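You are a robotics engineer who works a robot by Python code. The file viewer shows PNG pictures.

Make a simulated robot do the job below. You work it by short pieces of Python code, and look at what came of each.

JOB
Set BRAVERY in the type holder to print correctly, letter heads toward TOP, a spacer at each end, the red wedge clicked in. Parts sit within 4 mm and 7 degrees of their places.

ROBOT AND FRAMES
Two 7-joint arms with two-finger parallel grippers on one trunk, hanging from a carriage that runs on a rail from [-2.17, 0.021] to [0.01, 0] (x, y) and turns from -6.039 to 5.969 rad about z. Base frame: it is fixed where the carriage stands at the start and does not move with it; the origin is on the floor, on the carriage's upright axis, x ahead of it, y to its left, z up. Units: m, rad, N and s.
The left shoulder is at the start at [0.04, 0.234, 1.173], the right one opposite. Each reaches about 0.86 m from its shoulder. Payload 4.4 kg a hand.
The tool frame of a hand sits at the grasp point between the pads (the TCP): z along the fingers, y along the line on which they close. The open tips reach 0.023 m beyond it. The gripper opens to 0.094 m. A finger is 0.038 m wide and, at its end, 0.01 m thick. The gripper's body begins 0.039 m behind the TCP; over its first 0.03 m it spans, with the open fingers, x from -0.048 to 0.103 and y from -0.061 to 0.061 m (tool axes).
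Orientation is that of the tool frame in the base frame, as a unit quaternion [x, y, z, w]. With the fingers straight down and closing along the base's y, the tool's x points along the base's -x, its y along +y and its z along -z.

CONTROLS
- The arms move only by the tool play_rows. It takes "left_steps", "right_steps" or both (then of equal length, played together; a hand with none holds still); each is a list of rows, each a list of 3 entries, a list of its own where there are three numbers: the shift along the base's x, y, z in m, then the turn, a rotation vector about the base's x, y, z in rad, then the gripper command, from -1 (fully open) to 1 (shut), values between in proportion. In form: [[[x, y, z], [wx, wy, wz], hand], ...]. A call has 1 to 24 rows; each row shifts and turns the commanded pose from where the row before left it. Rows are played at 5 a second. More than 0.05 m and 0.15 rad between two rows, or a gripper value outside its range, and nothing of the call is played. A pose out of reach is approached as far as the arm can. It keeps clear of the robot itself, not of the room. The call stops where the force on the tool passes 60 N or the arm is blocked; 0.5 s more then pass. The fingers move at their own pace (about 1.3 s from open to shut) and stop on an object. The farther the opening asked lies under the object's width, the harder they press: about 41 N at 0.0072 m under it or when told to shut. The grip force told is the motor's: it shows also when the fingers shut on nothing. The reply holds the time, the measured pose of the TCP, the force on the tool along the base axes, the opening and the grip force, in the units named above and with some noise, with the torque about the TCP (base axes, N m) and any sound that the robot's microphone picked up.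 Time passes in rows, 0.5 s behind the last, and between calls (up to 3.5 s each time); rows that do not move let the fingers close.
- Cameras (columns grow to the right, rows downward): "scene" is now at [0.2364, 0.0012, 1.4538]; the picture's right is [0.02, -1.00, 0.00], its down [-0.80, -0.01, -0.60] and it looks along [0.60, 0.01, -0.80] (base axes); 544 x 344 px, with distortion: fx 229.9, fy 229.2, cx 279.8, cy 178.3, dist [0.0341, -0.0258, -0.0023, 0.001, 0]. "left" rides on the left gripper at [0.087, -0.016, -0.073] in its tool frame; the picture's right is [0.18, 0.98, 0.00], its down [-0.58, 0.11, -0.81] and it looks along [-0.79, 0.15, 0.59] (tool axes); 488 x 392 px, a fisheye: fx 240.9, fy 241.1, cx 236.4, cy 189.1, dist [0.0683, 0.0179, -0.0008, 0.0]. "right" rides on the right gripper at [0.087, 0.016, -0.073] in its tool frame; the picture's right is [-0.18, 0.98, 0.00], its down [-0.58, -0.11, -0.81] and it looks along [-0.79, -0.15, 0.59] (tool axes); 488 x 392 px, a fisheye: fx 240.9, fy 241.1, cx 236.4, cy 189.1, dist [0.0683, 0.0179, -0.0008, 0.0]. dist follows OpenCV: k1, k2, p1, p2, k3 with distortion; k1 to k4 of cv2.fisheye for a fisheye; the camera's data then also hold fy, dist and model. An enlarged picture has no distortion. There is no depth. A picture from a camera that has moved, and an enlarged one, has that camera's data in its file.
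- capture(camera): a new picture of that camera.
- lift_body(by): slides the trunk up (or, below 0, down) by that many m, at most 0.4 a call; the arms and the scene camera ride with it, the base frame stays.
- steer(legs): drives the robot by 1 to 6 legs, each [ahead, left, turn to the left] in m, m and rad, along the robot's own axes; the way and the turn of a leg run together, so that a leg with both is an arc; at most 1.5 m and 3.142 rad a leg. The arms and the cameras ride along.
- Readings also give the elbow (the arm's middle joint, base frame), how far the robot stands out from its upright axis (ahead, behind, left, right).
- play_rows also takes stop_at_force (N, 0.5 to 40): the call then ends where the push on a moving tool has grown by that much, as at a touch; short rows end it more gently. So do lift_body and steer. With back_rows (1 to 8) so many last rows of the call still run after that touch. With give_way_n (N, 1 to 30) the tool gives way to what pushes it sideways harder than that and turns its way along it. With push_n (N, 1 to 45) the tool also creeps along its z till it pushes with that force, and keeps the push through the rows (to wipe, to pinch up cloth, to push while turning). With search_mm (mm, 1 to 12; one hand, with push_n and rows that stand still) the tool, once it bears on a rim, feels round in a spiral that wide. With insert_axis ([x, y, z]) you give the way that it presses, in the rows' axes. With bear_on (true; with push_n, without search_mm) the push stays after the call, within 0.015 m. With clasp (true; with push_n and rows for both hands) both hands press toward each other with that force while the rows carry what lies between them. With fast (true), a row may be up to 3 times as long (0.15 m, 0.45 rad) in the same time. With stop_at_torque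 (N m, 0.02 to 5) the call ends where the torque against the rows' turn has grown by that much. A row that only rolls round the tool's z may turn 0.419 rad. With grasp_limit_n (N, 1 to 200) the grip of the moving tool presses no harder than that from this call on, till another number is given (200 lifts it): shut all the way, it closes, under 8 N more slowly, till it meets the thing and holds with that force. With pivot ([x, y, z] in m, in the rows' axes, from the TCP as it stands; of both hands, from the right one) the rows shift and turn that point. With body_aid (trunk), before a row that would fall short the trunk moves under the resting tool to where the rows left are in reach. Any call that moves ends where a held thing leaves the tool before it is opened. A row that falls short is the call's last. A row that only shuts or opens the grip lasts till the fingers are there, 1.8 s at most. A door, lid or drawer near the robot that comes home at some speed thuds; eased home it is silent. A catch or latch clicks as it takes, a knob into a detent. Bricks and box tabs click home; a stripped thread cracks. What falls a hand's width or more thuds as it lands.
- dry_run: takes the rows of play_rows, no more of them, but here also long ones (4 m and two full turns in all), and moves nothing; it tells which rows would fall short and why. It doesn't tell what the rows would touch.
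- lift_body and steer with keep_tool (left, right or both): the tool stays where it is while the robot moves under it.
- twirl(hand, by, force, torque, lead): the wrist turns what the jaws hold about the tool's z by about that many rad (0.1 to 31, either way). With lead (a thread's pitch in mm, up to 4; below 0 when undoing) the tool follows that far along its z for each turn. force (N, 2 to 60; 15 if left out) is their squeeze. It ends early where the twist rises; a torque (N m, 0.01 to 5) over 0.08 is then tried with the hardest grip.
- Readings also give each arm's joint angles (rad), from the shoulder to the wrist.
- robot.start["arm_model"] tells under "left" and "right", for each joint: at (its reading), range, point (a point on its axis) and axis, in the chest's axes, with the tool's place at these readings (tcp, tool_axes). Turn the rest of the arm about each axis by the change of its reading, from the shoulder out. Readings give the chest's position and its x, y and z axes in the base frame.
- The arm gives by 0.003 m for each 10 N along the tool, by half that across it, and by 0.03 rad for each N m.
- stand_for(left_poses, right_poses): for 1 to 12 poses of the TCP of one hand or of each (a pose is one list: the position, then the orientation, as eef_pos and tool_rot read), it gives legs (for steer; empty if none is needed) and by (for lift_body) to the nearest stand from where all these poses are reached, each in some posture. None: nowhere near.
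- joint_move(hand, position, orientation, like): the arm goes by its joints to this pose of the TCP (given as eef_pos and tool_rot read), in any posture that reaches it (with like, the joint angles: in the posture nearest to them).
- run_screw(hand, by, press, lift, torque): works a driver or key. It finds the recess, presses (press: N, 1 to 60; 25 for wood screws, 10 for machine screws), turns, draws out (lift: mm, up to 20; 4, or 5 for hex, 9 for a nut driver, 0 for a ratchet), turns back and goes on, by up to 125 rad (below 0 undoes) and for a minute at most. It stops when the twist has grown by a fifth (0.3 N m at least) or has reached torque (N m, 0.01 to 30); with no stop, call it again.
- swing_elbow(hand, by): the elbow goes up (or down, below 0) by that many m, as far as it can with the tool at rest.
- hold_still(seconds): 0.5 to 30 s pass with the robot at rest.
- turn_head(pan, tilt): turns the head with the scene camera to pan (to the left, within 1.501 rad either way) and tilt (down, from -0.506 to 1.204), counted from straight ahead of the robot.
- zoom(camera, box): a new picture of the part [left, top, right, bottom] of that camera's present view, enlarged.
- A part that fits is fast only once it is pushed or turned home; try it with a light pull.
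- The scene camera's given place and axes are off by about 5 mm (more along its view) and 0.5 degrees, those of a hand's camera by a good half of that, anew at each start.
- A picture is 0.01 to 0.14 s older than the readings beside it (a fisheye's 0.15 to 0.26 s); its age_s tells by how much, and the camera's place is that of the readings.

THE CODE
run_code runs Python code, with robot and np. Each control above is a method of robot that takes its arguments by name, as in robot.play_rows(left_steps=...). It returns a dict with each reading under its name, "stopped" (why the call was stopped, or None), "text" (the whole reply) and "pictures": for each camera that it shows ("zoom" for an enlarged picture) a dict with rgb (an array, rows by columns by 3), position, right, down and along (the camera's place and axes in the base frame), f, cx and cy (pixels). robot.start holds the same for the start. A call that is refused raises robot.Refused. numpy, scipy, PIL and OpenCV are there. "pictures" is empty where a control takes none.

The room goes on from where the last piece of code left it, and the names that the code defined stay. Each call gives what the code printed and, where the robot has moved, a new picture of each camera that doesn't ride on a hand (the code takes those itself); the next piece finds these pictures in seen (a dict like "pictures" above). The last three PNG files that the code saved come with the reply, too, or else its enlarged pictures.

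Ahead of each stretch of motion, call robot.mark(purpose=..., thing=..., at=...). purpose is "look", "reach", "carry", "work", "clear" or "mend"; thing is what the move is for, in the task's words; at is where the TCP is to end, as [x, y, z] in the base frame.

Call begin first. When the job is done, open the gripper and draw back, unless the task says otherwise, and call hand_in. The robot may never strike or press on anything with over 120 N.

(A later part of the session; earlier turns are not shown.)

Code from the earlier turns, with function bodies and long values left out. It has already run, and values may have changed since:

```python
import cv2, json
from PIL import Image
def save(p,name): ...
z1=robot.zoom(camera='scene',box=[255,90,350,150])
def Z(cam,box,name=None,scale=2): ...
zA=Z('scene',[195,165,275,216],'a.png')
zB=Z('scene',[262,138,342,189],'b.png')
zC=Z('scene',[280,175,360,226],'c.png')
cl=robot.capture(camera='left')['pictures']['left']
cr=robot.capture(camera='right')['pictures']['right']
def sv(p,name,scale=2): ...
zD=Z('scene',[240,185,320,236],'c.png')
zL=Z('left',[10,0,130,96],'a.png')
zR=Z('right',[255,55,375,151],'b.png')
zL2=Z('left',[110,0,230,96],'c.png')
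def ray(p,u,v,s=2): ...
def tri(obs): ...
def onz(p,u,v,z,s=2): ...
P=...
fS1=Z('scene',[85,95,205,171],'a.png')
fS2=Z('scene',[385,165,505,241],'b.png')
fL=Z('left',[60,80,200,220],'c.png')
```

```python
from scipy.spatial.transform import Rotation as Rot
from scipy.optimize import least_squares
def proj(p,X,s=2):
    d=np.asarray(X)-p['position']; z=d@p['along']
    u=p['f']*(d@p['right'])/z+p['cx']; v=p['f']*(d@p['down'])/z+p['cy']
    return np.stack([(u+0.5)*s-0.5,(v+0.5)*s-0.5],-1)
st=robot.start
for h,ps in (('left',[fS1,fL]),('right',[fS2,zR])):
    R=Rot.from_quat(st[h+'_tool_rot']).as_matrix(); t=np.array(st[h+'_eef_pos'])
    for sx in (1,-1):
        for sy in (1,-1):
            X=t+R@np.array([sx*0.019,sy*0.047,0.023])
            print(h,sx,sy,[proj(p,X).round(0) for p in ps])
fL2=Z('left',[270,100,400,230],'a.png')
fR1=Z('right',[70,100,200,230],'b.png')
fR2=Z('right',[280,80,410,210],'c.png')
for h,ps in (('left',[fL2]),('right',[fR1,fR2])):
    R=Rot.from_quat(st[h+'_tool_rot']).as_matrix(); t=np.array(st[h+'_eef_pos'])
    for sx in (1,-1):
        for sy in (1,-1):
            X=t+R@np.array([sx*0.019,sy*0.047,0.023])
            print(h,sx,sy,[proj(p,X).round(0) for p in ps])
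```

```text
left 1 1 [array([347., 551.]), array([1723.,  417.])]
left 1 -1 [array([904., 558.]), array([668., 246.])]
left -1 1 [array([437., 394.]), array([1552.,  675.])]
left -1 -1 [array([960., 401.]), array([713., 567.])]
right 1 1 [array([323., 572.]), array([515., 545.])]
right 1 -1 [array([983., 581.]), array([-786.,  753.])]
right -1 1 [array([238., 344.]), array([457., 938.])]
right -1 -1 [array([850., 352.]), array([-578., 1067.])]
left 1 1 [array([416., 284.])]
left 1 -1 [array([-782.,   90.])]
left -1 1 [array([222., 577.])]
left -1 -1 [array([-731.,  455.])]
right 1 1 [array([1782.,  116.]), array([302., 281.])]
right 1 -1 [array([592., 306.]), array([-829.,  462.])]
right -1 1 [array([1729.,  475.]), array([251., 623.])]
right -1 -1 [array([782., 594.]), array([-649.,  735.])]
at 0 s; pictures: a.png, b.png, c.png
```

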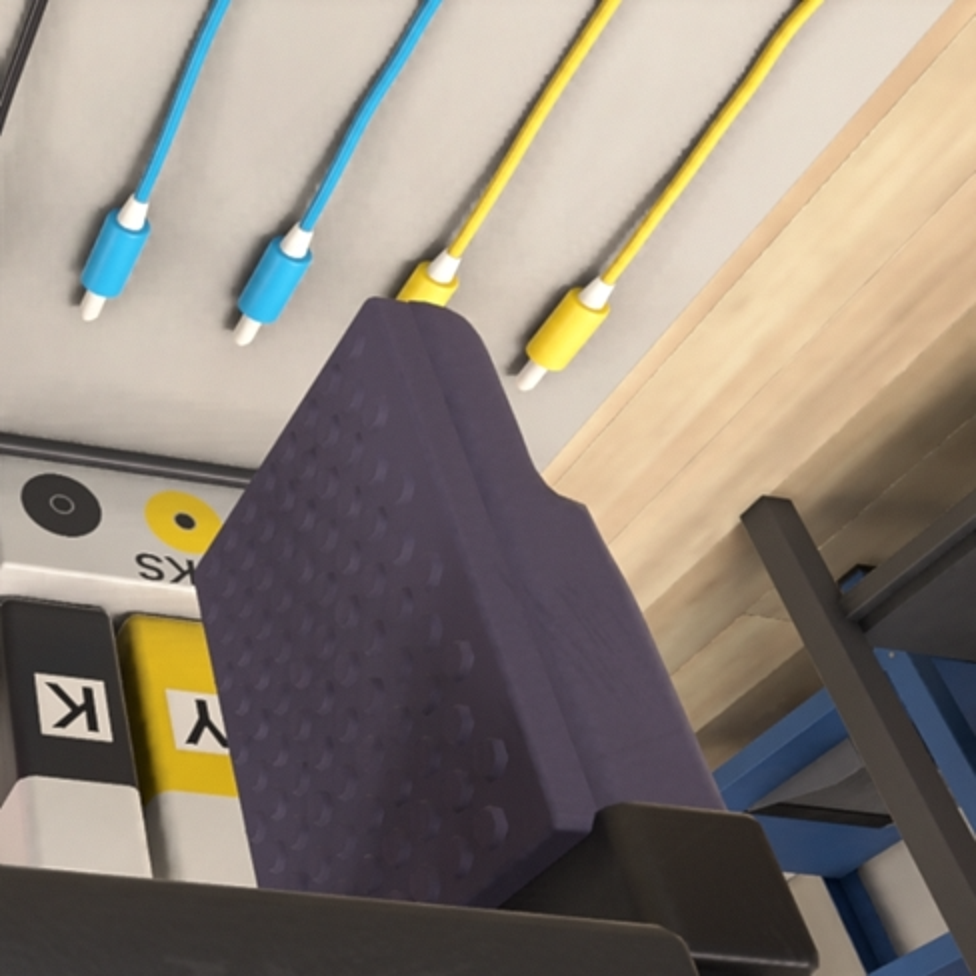

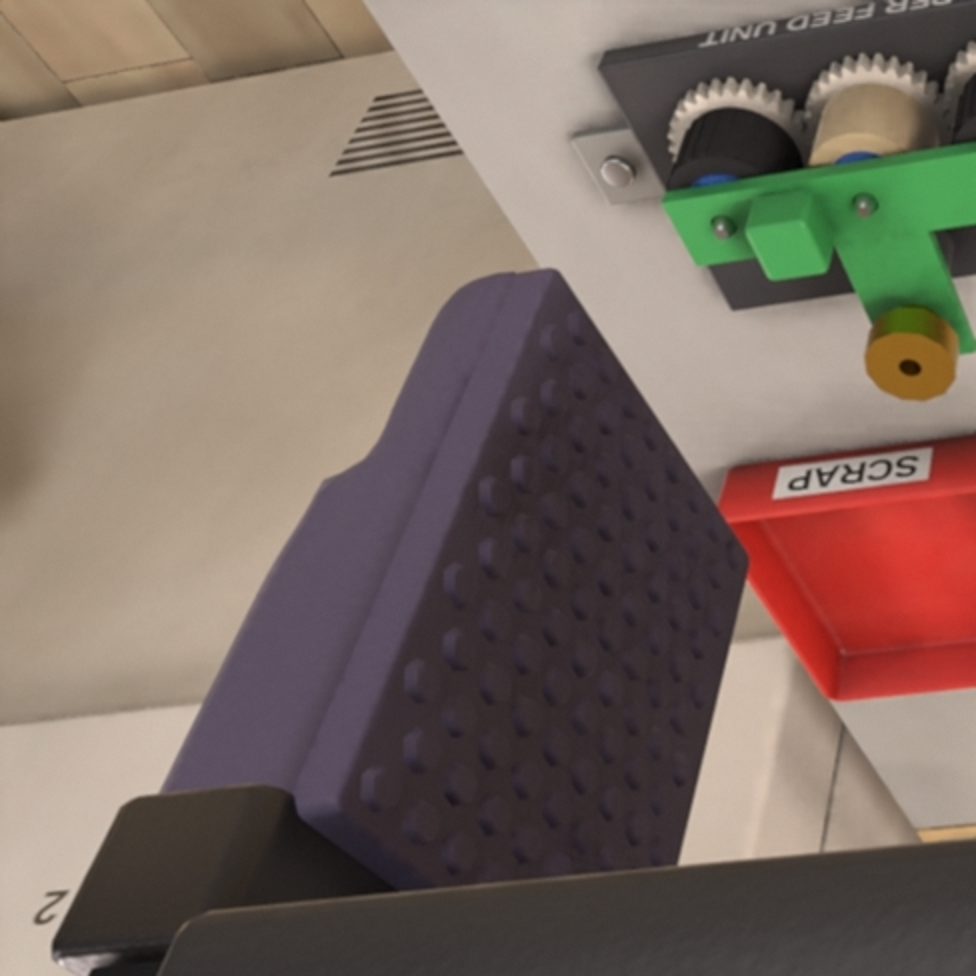

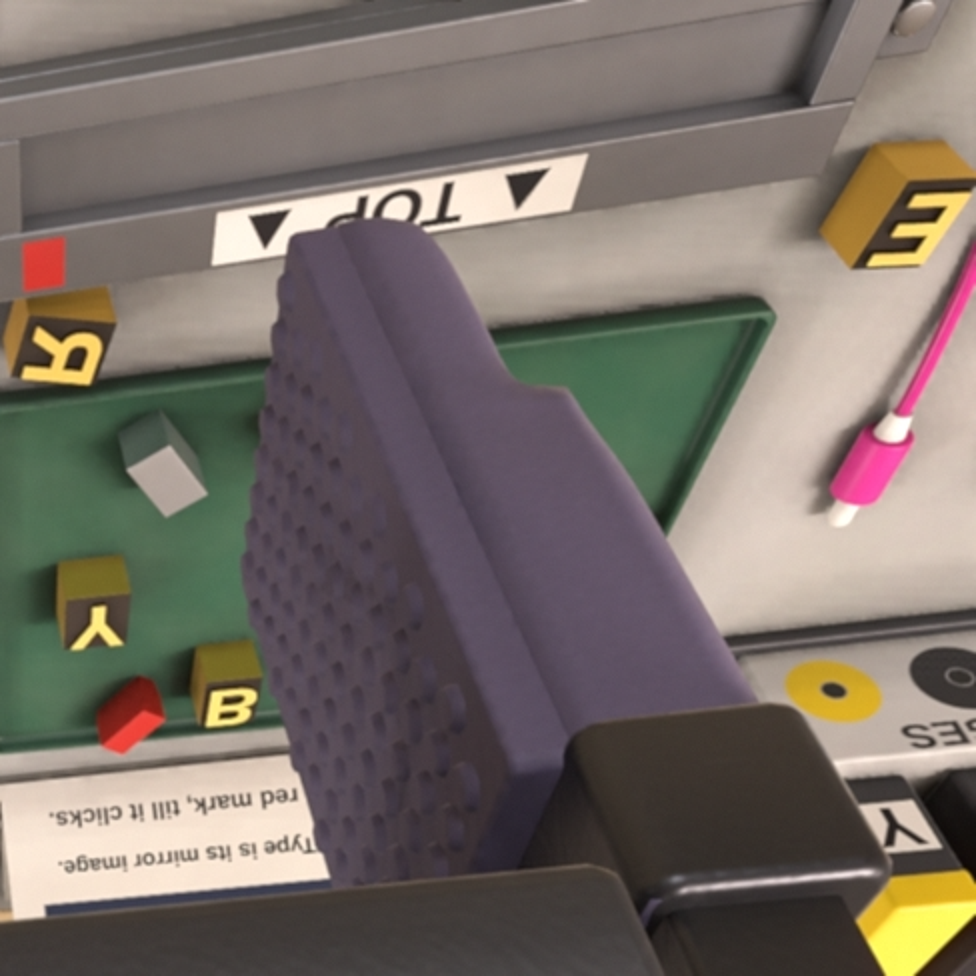

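```python
for p in (zA,zB,zC,zD,fS1,fS2): p['cam']='scene'
for p in (zL,zL2,fL,fL2,cl): p['cam']='left'
for p in (zR,fR1,fR2,cr): p['cam']='right'
CAL={'scene':np.zeros(6),'left':np.zeros(6),'right':np.zeros(6)}
def pose(p,cal=None):
    c=(cal or CAL)[p['cam']]
    R=np.stack([p['right'],p['down'],p['along']],1)
    U,_,Vt=np.linalg.svd(R); R=U@Vt
    t=np.array(p['position'])+R@c[:3]; R=R@Rot.from_rotvec(c[3:]).as_matrix()
    if 'fix' in p:
        t=t+p['fix'][:3]; R=Rot.from_rotvec(p['fix'][3:]).as_matrix()@R
    return t,R
def proj(p,X,s=2,cal=None):
    t,R=pose(p,cal); d=(np.asarray(X)-t)@R
    u=p['f']*d[...,0]/d[...,2]+p['cx']; v=p['f']*d[...,1]/d[...,2]+p['cy']
    return np.stack([(u+0.5)*s-0.5,(v+0.5)*s-0.5],-1)
def ray(p,u,v,s=2):
    t,R=pose(p); u=(u+0.5)/s-0.5; v=(v+0.5)/s-0.5
    d=R@np.array([(u-p['cx'])/p['f'],(v-p['cy'])/p['f'],1]); return t,d/np.linalg.norm(d)
def Z(cam,box,name=None,scale=2):
    z=robot.zoom(camera=cam,box=[int(b) for b in box]); p=z['pictures']['zoom']; p['cam']=cam
    if name: sv(p,name,scale)
    return p
def tipX(h,sx,sy):
    R=Rot.from_quat(st[h+'_tool_rot']).as_matrix(); t=np.array(st[h+'_eef_pos'])
    return t+R@np.array([sx*0.0187,sy*0.0472,0.0228])
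KN=[(fS1,247,552,tipX('left',1,1)),(fL2,368,296,tipX('left',1,1)),(fS1,344,395,tipX('left',-1,1)),(fL2,194,570,tipX('left',-1,1)),
(fS1,834,560,tipX('left',1,-1)),(fL,643,262,tipX('left',1,-1)),(fL,693,560,tipX('left',-1,-1)),
(fS2,970,612,tipX('right',1,-1)),(fR1,556,268,tipX('right',1,-1)),(fR1,749,560,tipX('right',-1,-1)),(fR2,289,235,tipX('right',1,1)),(fR2,241,575,tipX('right',-1,1))]
P['FL'].append((fR2,820,177))
P['boltL'].append((fR2,916,18))
P['E_FR'].append((fR2,852,268)); P['E_NR'].append((fR2,908,182)); P['E_NRb'].append((fR2,876,143)); P['E_NLb'].append((fR2,944,139))
P['W_F']=[(zB,792,124),(fL,165,424),(fR2,121,754)]
P['W_R']=[(zB,830,143),(fL,131,407),(fR2,101,743)]
P['plug']=[(fL,863,356),(fR2,836,526)]
P['ydot']=[(fL,896,538),(fR2,833,690)]
P['B_FL']=[(zB,580,158),(fL,305,419),(fR2,252,724)]
P['B_NR']=[(zB,673,246),(fL,215,350),(fR2,203,684)]
P['Y_NR']=[(zB,935,437),(zL,545,861),(zR,243,911)]
P['Y_NL']=[(zB,827,434),(zL,606,873),(zR,318,904)]
P['Y_FL']=[(zB,821,342),(zL,633,927),(zR,311,964)]
P['Y_NLb']=[(zB,816,490),(zL,628,847),(zR,309,861)]
P['Y_NRb']=[(zB,920,494),(zL,570,838),(zR,234,868)]
P['S1_N']=[(zA,364,373),(zL2,808,781)]
P['S1_L']=[(zA,306,342),(zL2,853,819)]
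P['S1_Nb']=[(zA,381,420),(zL2,810,747)]
GROUP={k:'top' for k in ['FR','FL','NL','NR','rFL','rFR','rNR','rNL','tFL','tFR','tNR','tNL']}
GROUP.update({'boltL':'b','boltR':'b'}); GROUP.update({k:'E' for k in ['E_FL','E_FR','E_NR','E_NL']}); GROUP.update({k:'M' for k in ['B_FL','B_NR','Y_NR','Y_NL','Y_FL']}); GROUP.update({k:'T' for k in ['E_NRb','E_NLb','S1_Nb']})
def bundle():
    global CAL
    keys=list(P); X0=np.array([tri(P[k])[0] for k in keys]); cams=list(CAL)
    def f(x):
        cal={c:x[6*i:6*i+6] for i,c in enumerate(cams)}; X=x[18:].reshape(-1,3); r=[]
        for c in cams:
            sp,sr=(0.008,0.009) if c=='scene' else (0.003,0.005)
            r+=list(cal[c][:3]/sp)+list(cal[c][3:]/sr)
        for k,Xk in zip(keys,X):
            for p,u,v in P[k]: r+=list((proj(p,Xk,cal=cal)-[u,v])/p.get('sig',1.5))
        for p,u,v,Xk in KN: r+=list((proj(p,Xk,cal=cal)-[u,v])/5)
        for g in sorted(set(GROUP.values())):
            zs=np.array([X[keys.index(k),2] for k in GROUP if GROUP[k]==g]); r+=list((zs-zs.mean())/0.0001)
        return np.array(r)
    x0=np.concatenate([CAL[c] for c in cams]+[X0.ravel()])
    s=least_squares(f,x0,x_scale=0.001,loss='soft_l1')
    CAL={c:s.x[6*i:6*i+6] for i,c in enumerate(cams)}
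    cov=np.linalg.inv(s.jac.T@s.jac); sd=np.sqrt(np.diag(cov))
    for i,c in enumerate(cams): print(c,CAL[c],sd[6*i:6*i+6])
    X=dict(zip(keys,s.x[18:].reshape(-1,3)))
    print('sd first point',sd[18:21])
    return X
XX=bundle()
for k in P: print(k,XX[k],[tuple(float(a) for a in (proj(p,XX[k])-[u,v]).round(0)) for p,u,v in P[k]])
for p,u,v,Xk in KN: print(p['cam'],(proj(p,Xk)-[u,v]).round(0))
```

```text
scene [ 0.0052 -0.0023  0.0092  0.0005  0.0089 -0.0029] [0.0016 0.0012 0.0005 0.0032 0.0029 0.0012]
left [ 0.0028  0.0002 -0.0028 -0.0015  0.0006 -0.0012] [0.0004 0.0005 0.0006 0.0032 0.0022 0.0015]
right [ 0.002   0.0034  0.0019  0.0017  0.0006 -0.0001] [0.0004 0.0005 0.0005 0.0031 0.0025 0.0015]
sd first point [0.0015 0.0008 0.0017]
FR [ 0.5648 -0.1821  0.8956] [(-0.0, 0.0), (-1.0, 1.0), (0.0, 0.0)]
FL [0.5672 0.0521 0.8956] [(1.0, -2.0), (-1.0, 0.0), (1.0, -2.0)]
NL [0.505  0.053  0.8956] [(-1.0, -0.0), (-1.0, 0.0)]
NR [ 0.5031 -0.1816  0.8956] [(-1.0, 1.0), (1.0, -0.0)]
rFL [ 0.5629 -0.1588  0.8956] [(-0.0, -0.0), (0.0, -1.0), (-0.0, 0.0)]
rFR [ 0.5629 -0.1709  0.8956] [(-0.0, -0.0), (1.0, -1.0), (-1.0, 0.0)]
rNR [ 0.5467 -0.1707  0.8956] [(-0.0, -1.0), (-1.0, -0.0), (0.0, -0.0)]
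rNL [ 0.5466 -0.1586  0.8956] [(1.0, 1.0), (2.0, 1.0), (-1.0, -1.0)]
tFL [ 0.565  -0.0146  0.8956] [(-0.0, -0.0), (1.0, -1.0), (-2.0, -0.0)]
tFR [ 0.5644 -0.1155  0.8956] [(0.0, -0.0), (1.0, -1.0), (-1.0, 0.0)]
tNR [ 0.5473 -0.1152  0.8956] [(1.0, -1.0), (0.0, -1.0), (1.0, 0.0)]
tNL [ 0.5482 -0.0146  0.8956] [(0.0, 1.0), (0.0, 1.0), (0.0, -0.0)]
boltL [0.5312 0.0652 0.8851] [(0.0, -0.0), (-0.0, 1.0), (-0.0, -1.0)]
boltR [ 0.5286 -0.1948  0.8851] [(0.0, 0.0), (1.0, 0.0)]
E_FL [0.6017 0.0909 0.8985] [(0.0, -0.0), (0.0, -0.0)]
E_FR [0.5992 0.0715 0.8985] [(0.0, 2.0), (0.0, 0.0), (-0.0, 1.0)]
E_NR [0.5722 0.0752 0.8985] [(0.0, 0.0), (-0.0, 0.0), (1.0, 0.0)]
E_NL [0.5745 0.0948 0.8985] [(-0.0, 1.0), (-1.0, 1.0)]
E_NRb [0.5718 0.0752 0.8781] [(-1.0, -0.0), (0.0, -1.0), (-2.0, 0.0)]
E_NLb [0.5743 0.0948 0.8781] [(-0.0, -1.0), (-1.0, -1.0), (1.0, 0.0)]
S_N [ 0.6264 -0.1252  0.9012] [(0.0, 0.0), (-0.0, 1.0), (0.0, -1.0)]
S_R [ 0.6345 -0.1389  0.9013] [(0.0, -0.0), (0.0, 0.0), (0.0, -0.0)]
S_F [ 0.6581 -0.1246  0.9017] [(-0.0, -0.0), (0.0, -1.0), (-0.0, 1.0)]
S_L [ 0.6503 -0.1112  0.9015] [(-0.0, 1.0), (-0.0, 0.0), (-0.0, 1.0)]
W_F [ 0.7919 -0.1365  0.902 ] [(-0.0, 1.0), (0.0, 1.0), (-0.0, 1.0)]
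W_R [ 0.7849 -0.1451  0.9024] [(-0.0, 1.0), (0.0, 0.0), (-0.0, 5.0)]
plug [0.7234 0.122  0.8859] [(0.0, -0.0), (-0.0, 0.0)]
ydot [0.7924 0.1382 0.9096] [(0.0, -0.0), (-0.0, 0.0)]
B_FL [ 0.7797 -0.0837  0.9018] [(-0.0, -0.0), (-0.0, 1.0), (-0.0, -2.0)]
B_NR [ 0.7514 -0.1045  0.9018] [(0.0, -1.0), (-1.0, -1.0), (2.0, -0.0)]
Y_NR [ 0.6931 -0.1596  0.9018] [(-1.0, 1.0), (-1.0, 1.0), (-0.0, 1.0)]
Y_NL [ 0.6938 -0.1355  0.9018] [(1.0, -0.0), (1.0, -0.0), (0.0, -0.0)]
Y_FL [ 0.7215 -0.1369  0.9018] [(1.0, -0.0), (1.0, 1.0), (0.0, -2.0)]
Y_NLb [ 0.6927 -0.1356  0.8826] [(-0.0, -0.0), (-1.0, 0.0), (-0.0, -1.0)]
Y_NRb [ 0.6933 -0.1599  0.881 ] [(-1.0, -1.0), (-0.0, -1.0), (-1.0, 0.0)]
S1_N [0.6089 0.1626 0.8958] [(-0.0, 1.0), (-0.0, 1.0)]
S1_L [0.6153 0.1755 0.8982] [(0.0, -0.0), (0.0, -1.0)]
S1_Nb [0.6086 0.1621 0.8781] [(1.0, 0.0), (1.0, 0.0)]
scene [2. 1.]
left [ 1. -3.]
scene [ 2. -1.]
left [-4.  4.]
scene [-4.  2.]
left [ 2. -5.]
left [0. 5.]
scene [2. 1.]
right [ 1. -2.]
right [4. 1.]
right [-1. -1.]
right [-1. 11.]
at 0 s; pictures: none, as the robot has not moved
```

```python
def rect(p,pts,z):
    # corners: head-left, head-right, foot-right, foot-left (seen from above, head up)
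    C=np.array([onz(p,u,v,z) for u,v in pts]); c=C.mean(0)
    h=(C[0]+C[1]-C[2]-C[3])/2; w=(C[0]+C[3]-C[1]-C[2])/2
    a1=np.arctan2(h[1],h[0]); a2=np.arctan2(-w[0],w[1]); da=(a2-a1+np.pi)%(2*np.pi)-np.pi
    L=np.linalg.norm(h);W=np.linalg.norm(w)
    return dict(c=c,L=L,W=W,a=a1+da*W*W/(L*L+W*W),C=C,da=da)
zM=0.9017; zT=0.8985
PC={}
PC['R1']=rect(zB,[(219,251),(150,204),(231,146),(299,195)],zM)
PC['F']=rect(zB,[(430,235),(348,234),(354,150),(432,153)],zM)
PC['B']=rect(zB,[(580,158),(667,160),(673,246),(579,243)],zM)
PC['P']=rect(zB,[(103,315),(192,316),(188,407),(94,406)],zM)
PC['A']=rect(zB,[(334,324),(442,326),(442,418),(329,415)],zM)
PC['Y']=rect(zB,[(821,342),(924,344),(935,437),(827,434)],zM)
PC['V']=rect(zC,[(322,61),(397,145),(293,199),(220,114)],zM)
PC['S2']=rect(zC,[(495,84),(553,57),(629,146),(569,176)],zM)
PC['W']=rect(zB,[(792,124),(830,143),(768,208),(728,187)],zM)
PC['R2']=rect(zC,[(677,381),(695,294),(829,326),(812,416)],zT)
PC['E']=rect(zD,[(152,251),(58,239),(90,129),(181,139)],zT)
PC['S1']=rect(zA,[(389,252),(445,281),(364,373),(306,342)],zT)
for k,r in PC.items(): print(k,r['c'],'L %.1f W %.1f a %.1f da %.1f'%(r['L']*1e3,r['W']*1e3,np.degrees(r['a']),np.degrees(r['da'])))
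zH=0.8956
print('channel')
for n,o in {'FLi':[(zD,311,378),(zL2,272,390),(fR2,811,104)],'NLi':[(zD,302,507),(zL2,247,227)],'FRi':[(zC,835,540),(zR,191,490),(zL,245,394)],'NRi':[(zC,855,669),(zR,189,382),(zL,166,265)]}.items():
    print(n,[onz(*q,zH) for q in o],tri(o)[0])
def onx(p,u,v,x,ax=0):
    o,d=ray(p,u,v); return o+d*(x-o[ax])/d[ax]
t=onz(zD,500,379,zH); print(t,onx(zD,500,402,t[0]))
t=onz(zD,400,566,zH); print(t,onx(zD,400,592,t[0]),onx(zD,400,605,t[0]))
t=onz(zL,166,265,zH); print(t,onx(zL,200,272,t[1],1))
# card
p=z1['pictures']['zoom']; p['cam']='scene'
print('card',tri([(p,450*2,307*2),(fL,88,449)]),tri([(p,479*2,44*2),(fL,13,817)]))
print('card left',onz(p,54*2,299*2,0.882))
print('mat',[onz(*q,0.886) for q in [(zB,10,108),(zB,1002,142),(zC,845,275),(zD,228,95)]])
print('cable',[onz(zA,u,v,0.881) for u,v in [(338,165),(320,250),(303,340),(285,405),(255,490),(592,170),(575,330),(565,460)]])
w1=Z('scene',[305,140,335,162],'a.png'); w2=Z('left',[62,116,92,142],'b.png'); w3=Z('right',[288,160,318,188],'c.png')
```

```text
R1 [0.7643 0.0026 0.9017] L 27.1 W 22.8 a 136.1 da 1.9
F [ 0.7671 -0.0374  0.9017] L 27.6 W 19.3 a 177.8 da 2.1
B [ 0.7654 -0.0938  0.9017] L 28.3 W 21.8 a -1.8 da 1.3
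P [0.7126 0.0204 0.9017] L 27.7 W 21.1 a -0.7 da 1.6
A [ 0.7108 -0.0356  0.9017] L 27.7 W 25.5 a -1.4 da 1.5
Y [ 0.7075 -0.1481  0.9017] L 27.8 W 24.2 a -1.6 da 1.7
V [ 0.6374 -0.0696  0.9017] L 27.3 W 26.8 a -56.7 da 1.4
S2 [ 0.6422 -0.1249  0.9017] L 27.8 W 15.7 a 30.2 da -0.0
W [ 0.7783 -0.1323  0.9017] L 28.0 W 11.1 a -38.1 da 1.9
R2 [ 0.5842 -0.1595  0.8985] L 27.9 W 22.5 a 73.8 da -1.0
E [0.587  0.0831 0.8985] L 27.4 W 19.6 a 172.5 da 1.1
S1 [0.6232 0.1618 0.8985] L 27.7 W 15.5 a -29.6 da 0.3
channel
FLi [array([0.5451, 0.0413, 0.8956]), array([0.5452, 0.0411, 0.8956]), array([0.5447, 0.0407, 0.8956])] [0.5452 0.0411 0.8952]
NLi [array([0.5168, 0.0414, 0.8956]), array([0.5172, 0.0418, 0.8956])] [0.5174 0.0415 0.8944]
FRi [array([ 0.5427, -0.171 ,  0.8956]), array([ 0.5433, -0.1712,  0.8956]), array([ 0.5429, -0.1703,  0.8956])] [ 0.5433 -0.1712  0.8948]
NRi [array([ 0.5146, -0.1706,  0.8956]), array([ 0.5147, -0.1709,  0.8956]), array([ 0.515 , -0.1702,  0.8956])] [ 0.5151 -0.1709  0.8949]
[0.5455 0.0035 0.8956] [0.5455 0.0035 0.886 ]
[0.5046 0.0218 0.8956] [0.5046 0.0222 0.884 ] [0.5046 0.0223 0.878 ]
[ 0.515  -0.1702  0.8956] [ 0.5176 -0.1702  0.8858]
card (array([ 0.8311, -0.1888,  0.882 ]), [np.float64(0.2), np.float64(0.2)]) (array([ 0.9062, -0.1894,  1.0132]), [np.float64(0.2), np.float64(0.2)])
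card left [0.8325 0.0526 0.882 ]
mat [array([0.8097, 0.0578, 0.886 ]), array([ 0.8029, -0.193 ,  0.886 ]), array([ 0.6121, -0.1856,  0.886 ]), array([0.6192, 0.0641, 0.886 ])]
cable [array([0.6759, 0.1825, 0.881 ]), array([0.6518, 0.1824, 0.881 ]), array([0.6273, 0.1819, 0.881 ]), array([0.6103, 0.1828, 0.881 ]), array([0.5887, 0.1852, 0.881 ]), array([0.6755, 0.1241, 0.881 ]), array([0.6311, 0.1225, 0.881 ]), array([0.5974, 0.1205, 0.881 ])]
at 0 s; pictures: a.png, b.png, c.png
```

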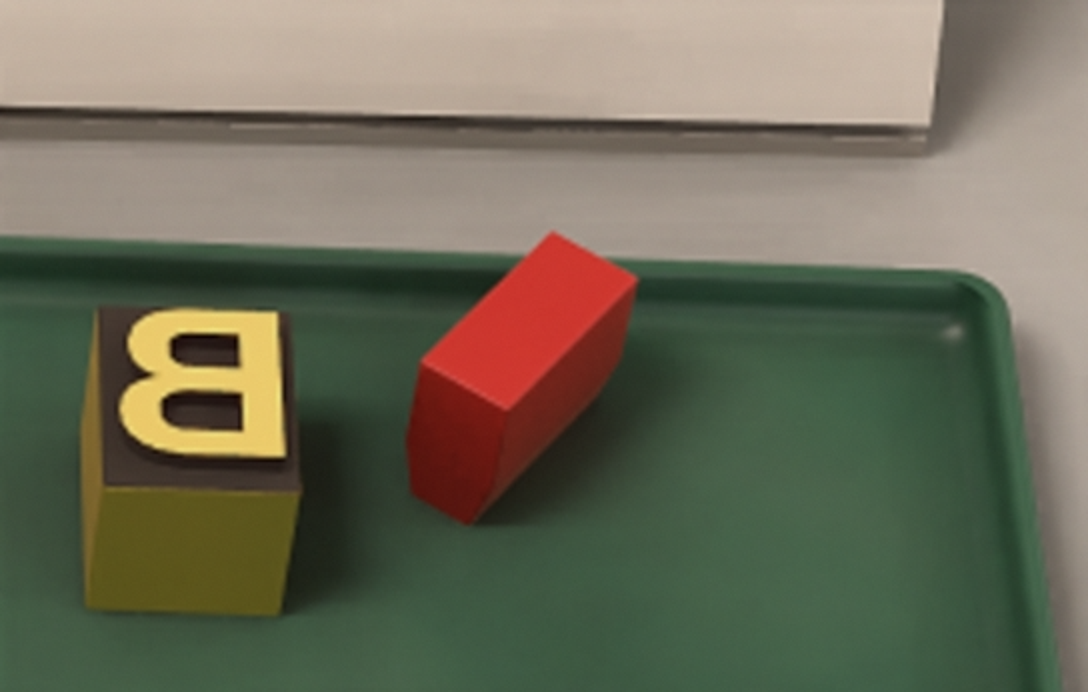

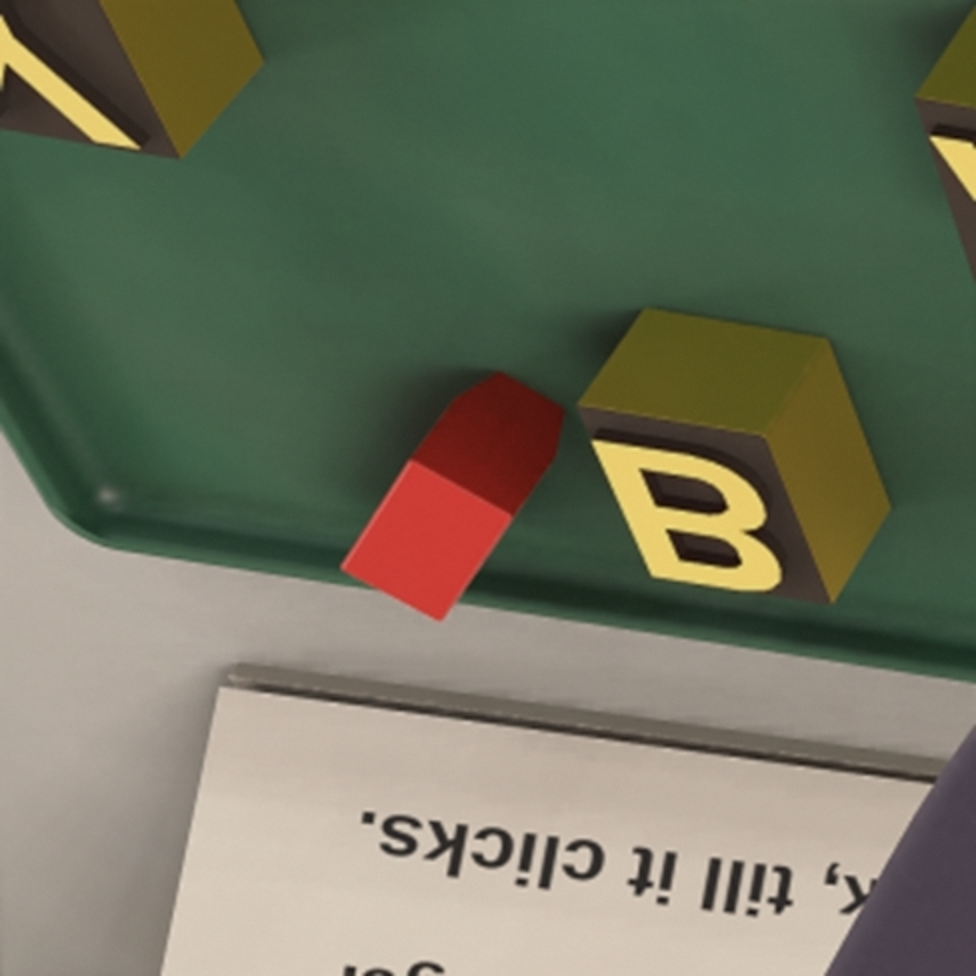

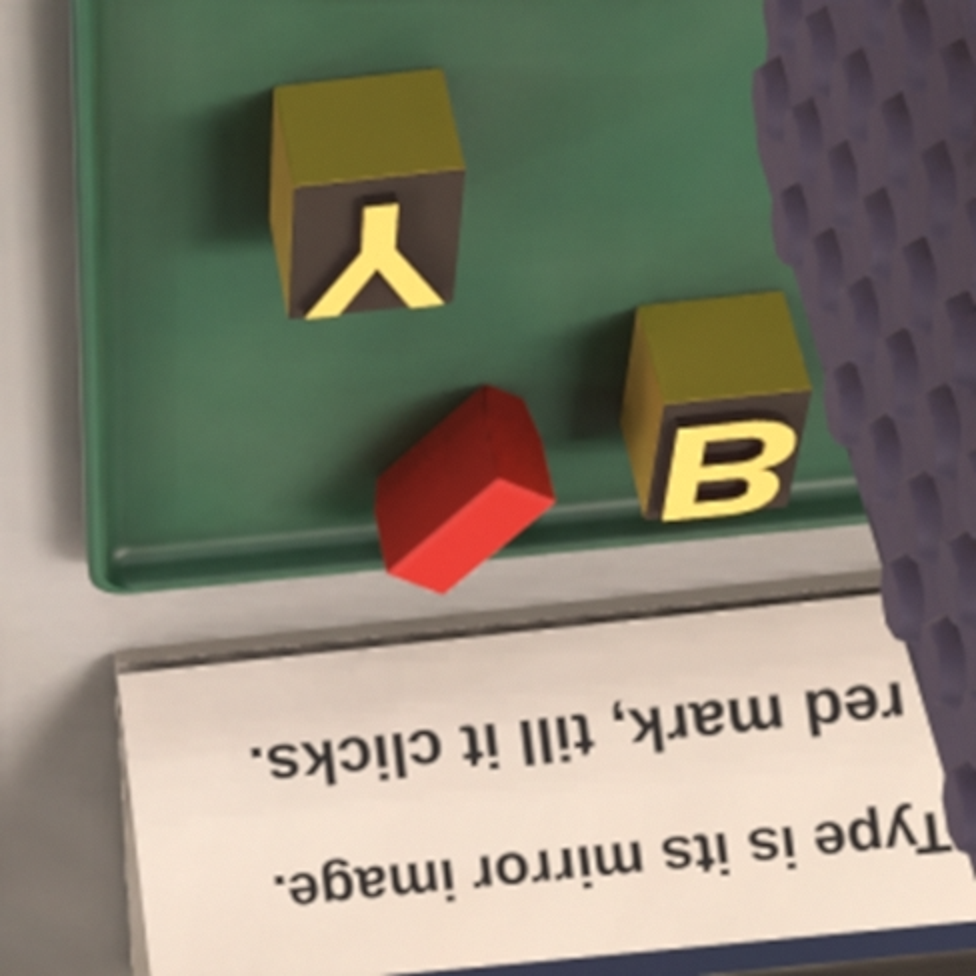

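```python
def Rtool(a):
    # a: heading of the letter's head; tool x points to the letter's left
    h=a+np.pi/2; x=np.array([np.cos(h),np.sin(h),0]); z=np.array([0,0,-1.]); return Rot.from_matrix(np.stack([x,np.cross(z,x),z],1))
def leftv(a): return np.array([-np.sin(a),np.cos(a),0])
def headv(a): return np.array([np.cos(a),np.sin(a),0])
def grasp(k,inset=0.002,depth=0.008):
    r=PC[k]; return r['c']+leftv(r['a'])*(r['W']/2-inset-0.019)+[0,0,0.023-depth]
order=['S1','Y','R1','E','V','A','R2','B','S2','W']
poses=[list(map(float,grasp(k)))+list(map(float,Rtool(PC[k]['a']).as_quat())) for k in order]
poses+= [[0.531,0.02,0.921]+list(map(float,Rtool(0).as_quat())),[0.529,-0.18,0.921]+list(map(float,Rtool(0).as_quat()))]
print(robot.stand_for(left_poses=poses)['text'])
print(robot.stand_for(right_poses=poses)['text'])
AM=robot.start['arm_model']
def fk(h,q):
    m=AM[h]; R=np.eye(3); t=np.zeros(3); el=None
    for i in range(7):
        p=np.array(m['point'][i]); Ri=Rot.from_rotvec(np.array(m['axis'][i])*(q[i]-m['at'][i])).as_matrix()
        if i==3: el=R@p+t
        t=t+R@(p-Ri@p); R=R@Ri
    return R@np.array(m['tcp'])+t, R@np.array(m['tool_axes']).T, el
def ik(h,pos,R,phi,q0):
    B=Rot.from_rotvec([0,0,phi]).as_matrix(); pc=B.T@(np.array(pos)-[0,0,1.173]); Rc=B.T@R
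    lo,hi=np.array(AM[h]['range']).T
    def f(q):
        t,Rr,_=fk(h,q); return np.concatenate([(t-pc)*10,Rot.from_matrix(Rr@Rc.T).as_rotvec(),0.003*(q-q0)[:6]])
    s=least_squares(f,np.clip(q0,lo+1e-3,hi-1e-3),bounds=(lo,hi)); return s.x,np.linalg.norm(s.fun[:6]),B@fk(h,s.x)[2]+[0,0,1.173]
for phi in (-0.62,-0.72):
    print(phi)
    for k,p in zip(order+['pl','pr'],poses):
        q0=np.array(AM['left']['at']); q0[6]=0
        q,e,el=ik('left',p[:3],Rot.from_quat(p[3:]).as_matrix(),phi,q0); print(k,q.round(2),round(e,4),el)
```

```text
legs: [[0.0, 0.0, -1.047]]
by: 0.0
legs: [[0.0, 0.0, 1.047]]
by: 0.0
-0.62
S1 [ 1.28  1.43 -1.54  1.9   1.45 -1.35 -0.98] 0.0 [0.4468 0.4193 1.1506]
Y [ 1.36  0.57 -1.43  1.06  1.4  -1.5  -0.49] 0.0 [0.5355 0.1199 1.1064]
R1 [ 1.32  0.86 -1.4   1.1   1.44 -1.48  1.65] 0.0 [0.534  0.2323 1.1126]
E [ 2.11  1.17 -2.57  2.11  1.22 -1.11 -3.  ] 0.3471 [0.4893 0.3543 1.2328]
V [ 1.28  0.87 -1.42  1.62  1.39 -1.51 -1.21] 0.0 [0.5314 0.2367 1.103 ]
A [ 1.31  0.86 -1.41  1.34  1.41 -1.5  -0.5 ] 0.0 [0.5337 0.2296 1.108 ]
R2 [ 1.3   0.66 -1.44  1.54  1.36 -1.53  1.2 ] 0.0 [0.5361 0.1591 1.0941]
B [ 1.37  0.59 -1.43  0.87  1.43 -1.48 -0.71] 0.0 [0.5375 0.1285 1.1115]
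S2 [ 1.32  0.7  -1.42  1.4   1.38 -1.52  0.27] 0.0 [0.5375 0.1704 1.1005]
W [ 1.39  0.44 -1.45  0.66  1.44 -1.47 -1.4 ] 0.0 [0.528  0.0738 1.1149]
pl [ 1.25  1.17 -1.46  2.11  1.37 -1.47 -0.01] 0.0 [0.497  0.3429 1.121 ]
pr [ 1.3   0.63 -1.44  1.71  1.35 -1.57  0.11] 0.0 [0.535  0.1468 1.0914]
-0.72
S1 [ 1.33  1.59 -1.62  1.96  1.46 -1.3  -0.98] 0.0 [0.4494 0.4163 1.1657]
Y [ 1.33  0.74 -1.41  1.2   1.41 -1.5  -0.42] 0.0 [0.554  0.1305 1.1067]
R1 [ 1.29  1.04 -1.4   1.22  1.46 -1.46  1.7 ] 0.0 [0.5448 0.2423 1.1188]
E [ 2.15  1.37 -2.57  2.17  1.18 -1.26 -3.  ] 0.3742 [0.4932 0.3624 1.2018]
V [ 1.27  1.03 -1.42  1.71  1.4  -1.48 -1.17] 0.0 [0.5444 0.2397 1.1119]
A [ 1.28  1.02 -1.41  1.44  1.43 -1.47 -0.46] 0.0 [0.5458 0.2362 1.1152]
R2 [ 1.28  0.82 -1.42  1.64  1.37 -1.52  1.26] 0.0 [0.5527 0.1613 1.0979]
B [ 1.34  0.78 -1.41  1.03  1.43 -1.48 -0.64] 0.0 [0.5553 0.1448 1.1114]
S2 [ 1.29  0.85 -1.41  1.51  1.39 -1.51  0.32] 0.0 [0.5532 0.1754 1.1043]
W [ 1.36  0.65 -1.42  0.88  1.43 -1.48 -1.3 ] 0.0 [0.5518 0.0978 1.1122]
pl [ 1.26  1.33 -1.51  2.18  1.37 -1.42  0.02] 0.0 [0.506  0.3413 1.1379]
pr [ 1.28  0.77 -1.43  1.8   1.36 -1.56  0.16] 0.0 [0.5522 0.1459 1.0947]
at 0 s; pictures: scene
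```

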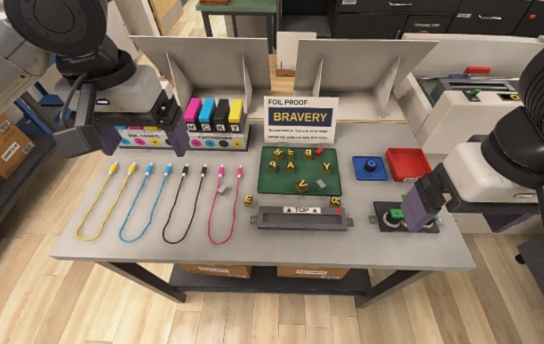

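```python
robot.mark(purpose='reach',thing='first spacer',at=[float(v) for v in grasp('S1')])
r=robot.steer(legs=[[0,0,-0.72]])
print(r['text'])
last=r
c1=robot.capture(camera='left')['pictures']['left']; c1['cam']='left'; sv(c1,'a.png')
```

```text
clock: 2.2
left_eef_pos: [0.4981, -0.1762, 1.2172]
left_tool_rot: [0.35, 0.937, -0.001, 0.0]
left_contact_force: [0.2, -0.4, 0.1]
left_moment: [0.01, 0.01, 0.06]
left_opening: 0.0941
left_grip_force: 0.1
left_joint angles: [1.735, 0.681, -1.199, 1.749, 1.799, -2.011, 1.145]
left_elbow: [0.5526, 0.1127, 1.2365]
right_eef_pos: [0.1432, -0.4256, 1.1986]
right_tool_rot: [0.351, 0.936, 0.001, 0.0]
right_contact_force: [0.8, -0.2, -0.5]
right_moment: [-0.01, 0.03, 0.02]
right_opening: 0.0941
right_grip_force: 0.1
right_joint angles: [1.658, 0.871, -1.068, 2.135, -1.192, 2.009, -1.778]
right_elbow: [-0.1045, -0.5741, 1.212]
trunk travel left (down, up): [-0.31, 0.46]
robot x, y, heading: [-0.0003, -0.0031, -0.715]
stands out: [0.543, 0.094, 0.526, 0.581]
chest position: [-0.0003, 0.0008, 1.1733]
chest axes: [[0.7542, -0.6566, 0.0], [0.6566, 0.7542, -0.0003], [0.0002, 0.0002, 1.0]]
head pan, tilt: [0.016, 0.922]
at 2 s; pictures: scene, a.png
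```

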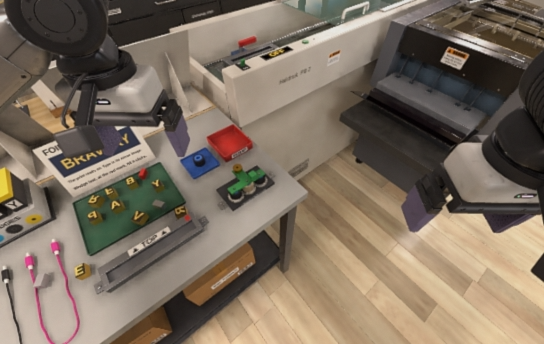

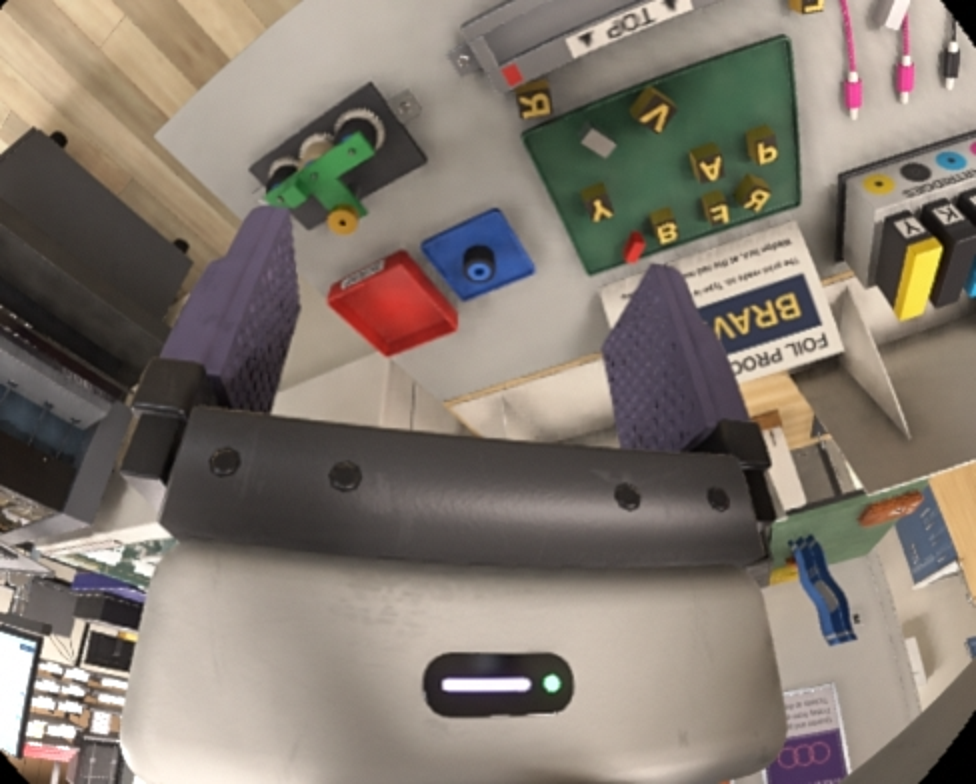

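```python
def cap(cam):
    p=robot.capture(camera=cam)['pictures'][cam]; p['cam']=cam; return p
def rawproj(p,X):
    t,R=pose(p); d=(np.atleast_2d(X)-t)@R
    K=np.array([[p['f'],0,p['cx']],[0,p['fy'],p['cy']],[0,0,1.]])
    if p['model']=='fisheye': uv,_=cv2.fisheye.projectPoints(d.reshape(-1,1,3),np.zeros(3),np.zeros(3),K,np.array(p['dist'],float))
    else: uv,_=cv2.projectPoints(d.reshape(-1,1,3),np.zeros(3),np.zeros(3),K,np.array(p['dist'],float))
    return uv.reshape(-1,2)
def Zat(cam,X,half=40,name=None):
    p=cap(cam); u,v=rawproj(p,X)[0]; H,W=p['rgb'].shape[:2]
    hv=half*0.635 if cam=='scene' else half
    u=np.clip(u,half,W-half); v=np.clip(v,hv,H-hv)
    return Z(cam,[u-half,v-hv,u+half,v+hv],name)
def corners(r,L=None):
    L=L or 0.028
    h=headv(r['a'])*L/2; l=leftv(r['a'])*r['W']/2; c=r['c']
    return np.array([c+h+l,c+h-l,c-h-l,c-h+l])
CH=np.array([[0.5451,0.0412,zH],[0.5430,-0.1709,zH],[0.5147,-0.1706,zH],[0.5170,0.0415,zH]])
def big(p,s=2):
    im=Image.fromarray(np.asarray(p['rgb']).astype(np.uint8)); return np.array(im.resize((im.width*s,im.height*s),Image.BICUBIC))
def overlay(p,name,polys=None,dots=None):
    im=big(p)
    if polys is None: polys=[]; dots=np.concatenate([corners(r) for r in PC.values()]+[CH]+[np.array([XX[k] for k in GROUP if GROUP[k]=='top'])])
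    t,R=pose(p)
    for C in polys:
        if ((C-t)@R[:,2]).min()<0.01: continue
        cv2.polylines(im,[np.round(proj(p,C)*16).astype(np.int32)],True,(0,255,255),1,cv2.LINE_AA,4)
    if dots is not None:
        for X in dots:
            if (X-t)@R[:,2]<0.01: continue
            uv=proj(p,X)
            if abs(uv).max()<3000: cv2.circle(im,tuple(int(a) for a in np.round(uv*16)),32,(0,255,255),-1,cv2.LINE_AA,4)
    Image.fromarray(im).save(name)
s1=Zat('scene',[0.58,-0.12,0.895]); overlay(s1,'a.png')
s2=Zat('scene',[0.57,0.09,0.895],48); overlay(s2,'b.png')
l1=Z('left',[220,0,360,140]); overlay(l1,'c.png')
```

```text
at 2 s; pictures: a.png, b.png, c.png
```

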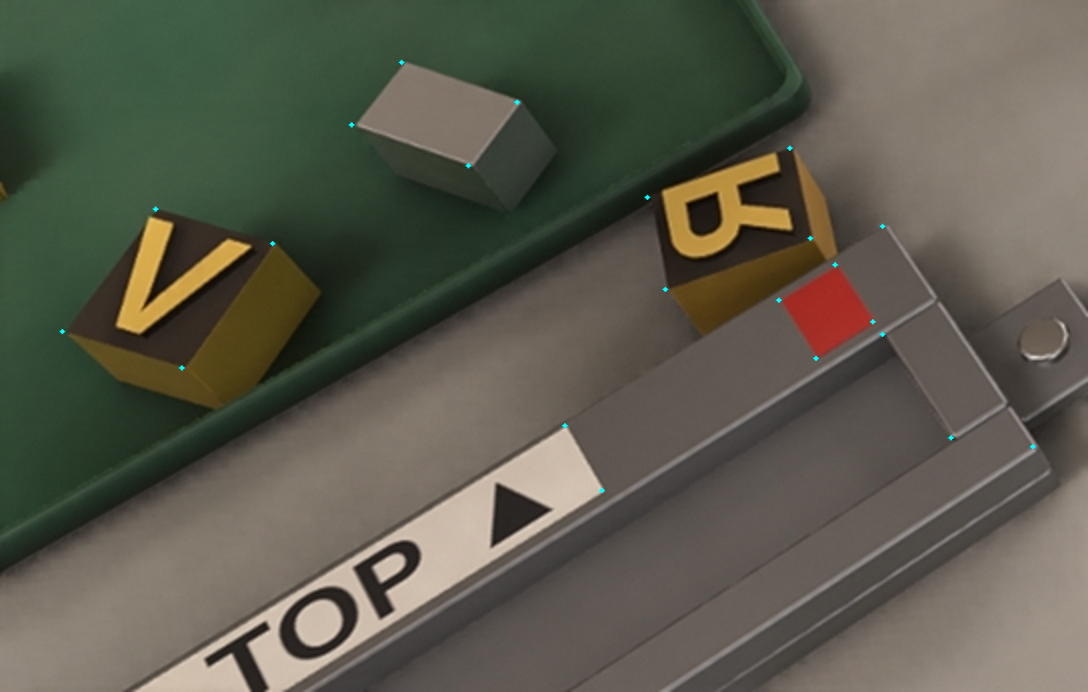

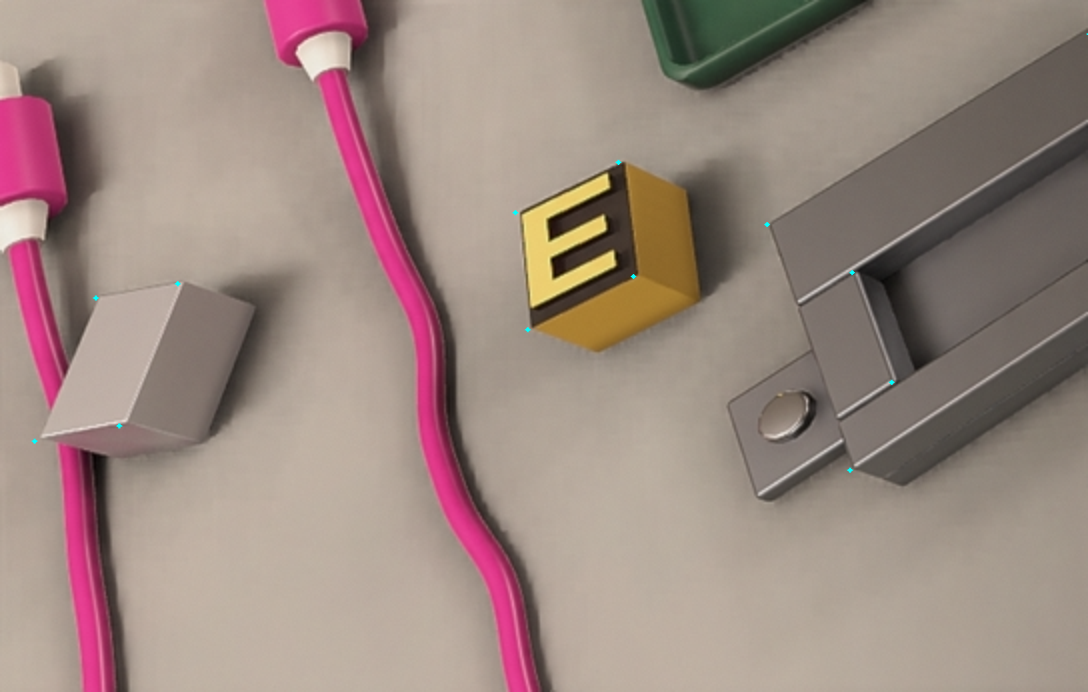

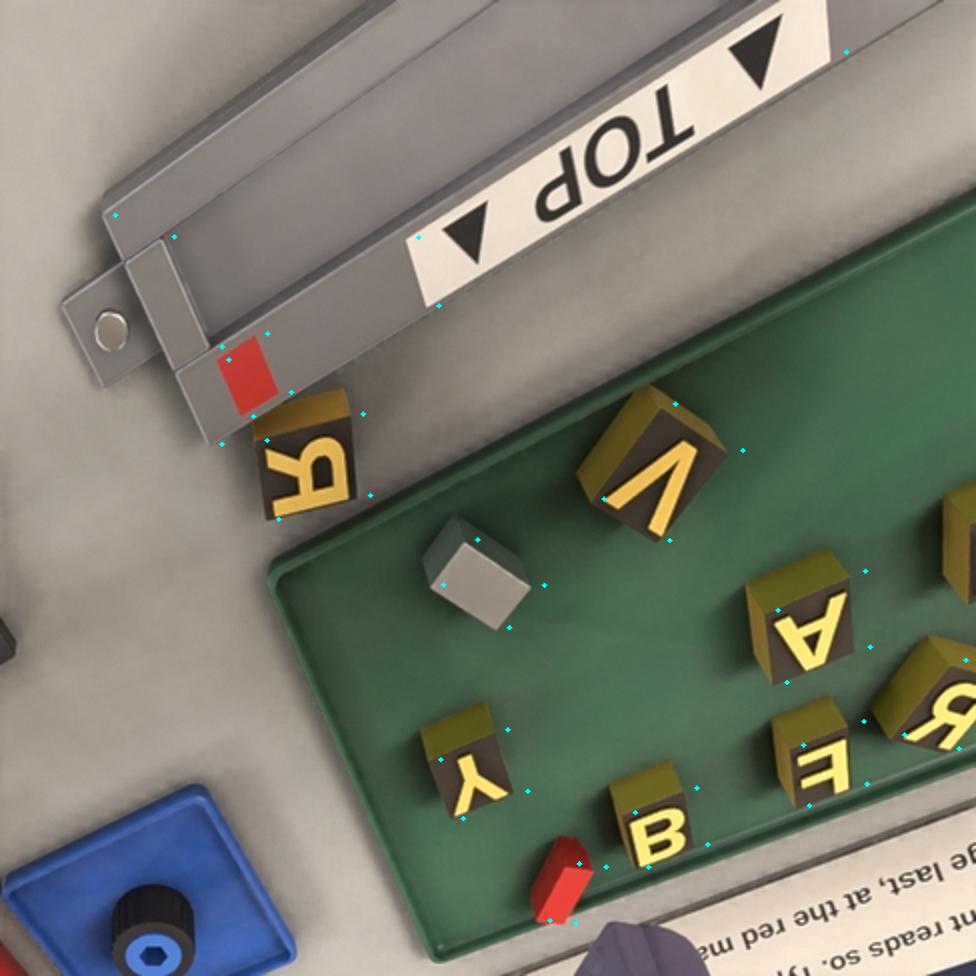

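```python
def G(w): return float(np.clip(1-2*w/0.094,-1,1))
def cur(): return np.array(last['left_eef_pos']),Rot.from_quat(last['left_tool_rot'])
def mkrows(p0,R0,pts,R1,g0,g1=None,vmax=0.04,wmax=0.13,nmin=3,rot_span=(0,1),blend=0.02,n=None,acc=0.25):
    # smooth path through pts (corners rounded), eased at both ends
    W=[np.array(p0)]+[np.array(p,float) for p in pts]; path=[W[0]]
    for i in range(1,len(W)-1):
        a,b,c=W[i-1],W[i],W[i+1]; la=np.linalg.norm(b-a); lc=np.linalg.norm(c-b)
        A=b+(a-b)/la*min(blend,la*0.5); C=b+(c-b)/lc*min(blend,lc*0.5)
        for t in np.linspace(0,1,12): path.append((1-t)**2*A+2*t*(1-t)*b+t*t*C)
    path.append(W[-1]); path=np.array(path); S=np.concatenate([[0],np.cumsum(np.linalg.norm(np.diff(path,axis=0),axis=1))])
    rv=R1 if isinstance(R1,np.ndarray) else (R1*R0.inv()).as_rotvec()
    g1=g0 if g1 is None else g1
    for N in ([n] if n else range(nmin,49)):
        t=(np.arange(N)+0.5)/N; v=np.minimum(1,np.minimum(t,1-t)/acc); s=np.concatenate([[0],np.cumsum(v)])/v.sum()
        X=np.stack([np.interp(s*S[-1],S,path[:,j]) for j in range(3)],1)
        f=np.clip((s-rot_span[0])/(rot_span[1]-rot_span[0]),0,1)
        dX=np.diff(X,axis=0); df=np.diff(f)
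        if np.linalg.norm(dX,axis=1).max()<=vmax and df.max()*np.linalg.norm(rv)<=wmax: break
    return [[[float(a) for a in dX[i]],[float(a) for a in rv*df[i]],float(g1 if s[i+1]>rot_span[0] else g0)] for i in range(N)]
LOG=[]
def play(rows,**kw):
    global last
    r=robot.play_rows(left_steps=rows,**kw); last=r; LOG.append(r)
    p,R=cur(); M=R.as_matrix()
    print('rows',len(rows),'t',r['clock'],'pos',p,'a %.2f'%(np.degrees(np.arctan2(M[1,0],M[0,0]))-90),'z',M[:,2],'F',r['left_contact_force'],'M',r['left_moment'],'open',r['left_opening'],'grip',r['left_grip_force'],'stop',r['stopped'])
    known=set(robot.start.keys()); ex={k:v for k,v in r.items() if k not in known}
    if ex: print(ex)
    return r
p0,R0=cur()
tgt=grasp('S1')+[0,0,0.035]
rows=mkrows(p0,R0,[tgt+[0,0,0.05],tgt],Rtool(PC['S1']['a']),G(0.044),blend=0.05)
print(robot.dry_run(left_steps=rows)['text'])
r=play(rows); print(tgt); print(r['text']); print(r['pictures'].keys())
c2=cap('left'); sv(c2,'a.png')
l2=Zat('left',PC['S1']['c']+[0,0,0.01],70); overlay(l2,'b.png')
```

```text
every row is in reach
rows 16 t 6.4 pos [0.6157 0.1495 0.9495] a -29.74 z [ 0.0055 -0.0015 -1.    ] F [-0.5, -0.6, 0.4] M [0.0, 0.01, -0.01] open 0.0437 grip 0.1 stop None
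{"left joints allow a turn about the tool's z of": [1.92, -3.84]}
[0.6166 0.1502 0.9485]
clock: 6.4
left_eef_pos: [0.6157, 0.1495, 0.9495]
left_tool_rot: [0.865, 0.502, 0.002, 0.002]
left_contact_force: [-0.5, -0.6, 0.4]
left_moment: [0.0, 0.01, -0.01]
left_opening: 0.0437
left_grip_force: 0.1
left_joint angles: [1.412, 1.606, -1.6, 1.99, 1.494, -1.395, -0.981]
left_elbow: [0.4439, 0.4239, 1.1708]
right_eef_pos: [0.1449, -0.4252, 1.1987]
right_tool_rot: [0.351, 0.936, 0.001, 0.0]
right_contact_force: [0.3, -0.1, 0.2]
right_moment: [-0.02, -0.02, -0.01]
right_opening: 0.0941
right_grip_force: 0.0
right_joint angles: [1.658, 0.873, -1.07, 2.135, -1.192, 2.009, -1.778]
right_elbow: [-0.1009, -0.5733, 1.2139]
left joints allow a turn about the tool's z of: [1.92, -3.84]
trunk travel left (down, up): [-0.31, 0.46]
robot x, y, heading: [-0.0003, -0.0031, -0.715]
stands out: [0.436, 0.094, 0.675, 0.581]
chest position: [0.0003, 0.0011, 1.1736]
chest axes: [[0.755, -0.6557, 0.0], [0.6557, 0.755, 0.0], [0.0, 0.0, 1.0]]
head pan, tilt: [0.016, 0.922]
dict_keys([])
at 6 s; pictures: scene, a.png, b.png
```

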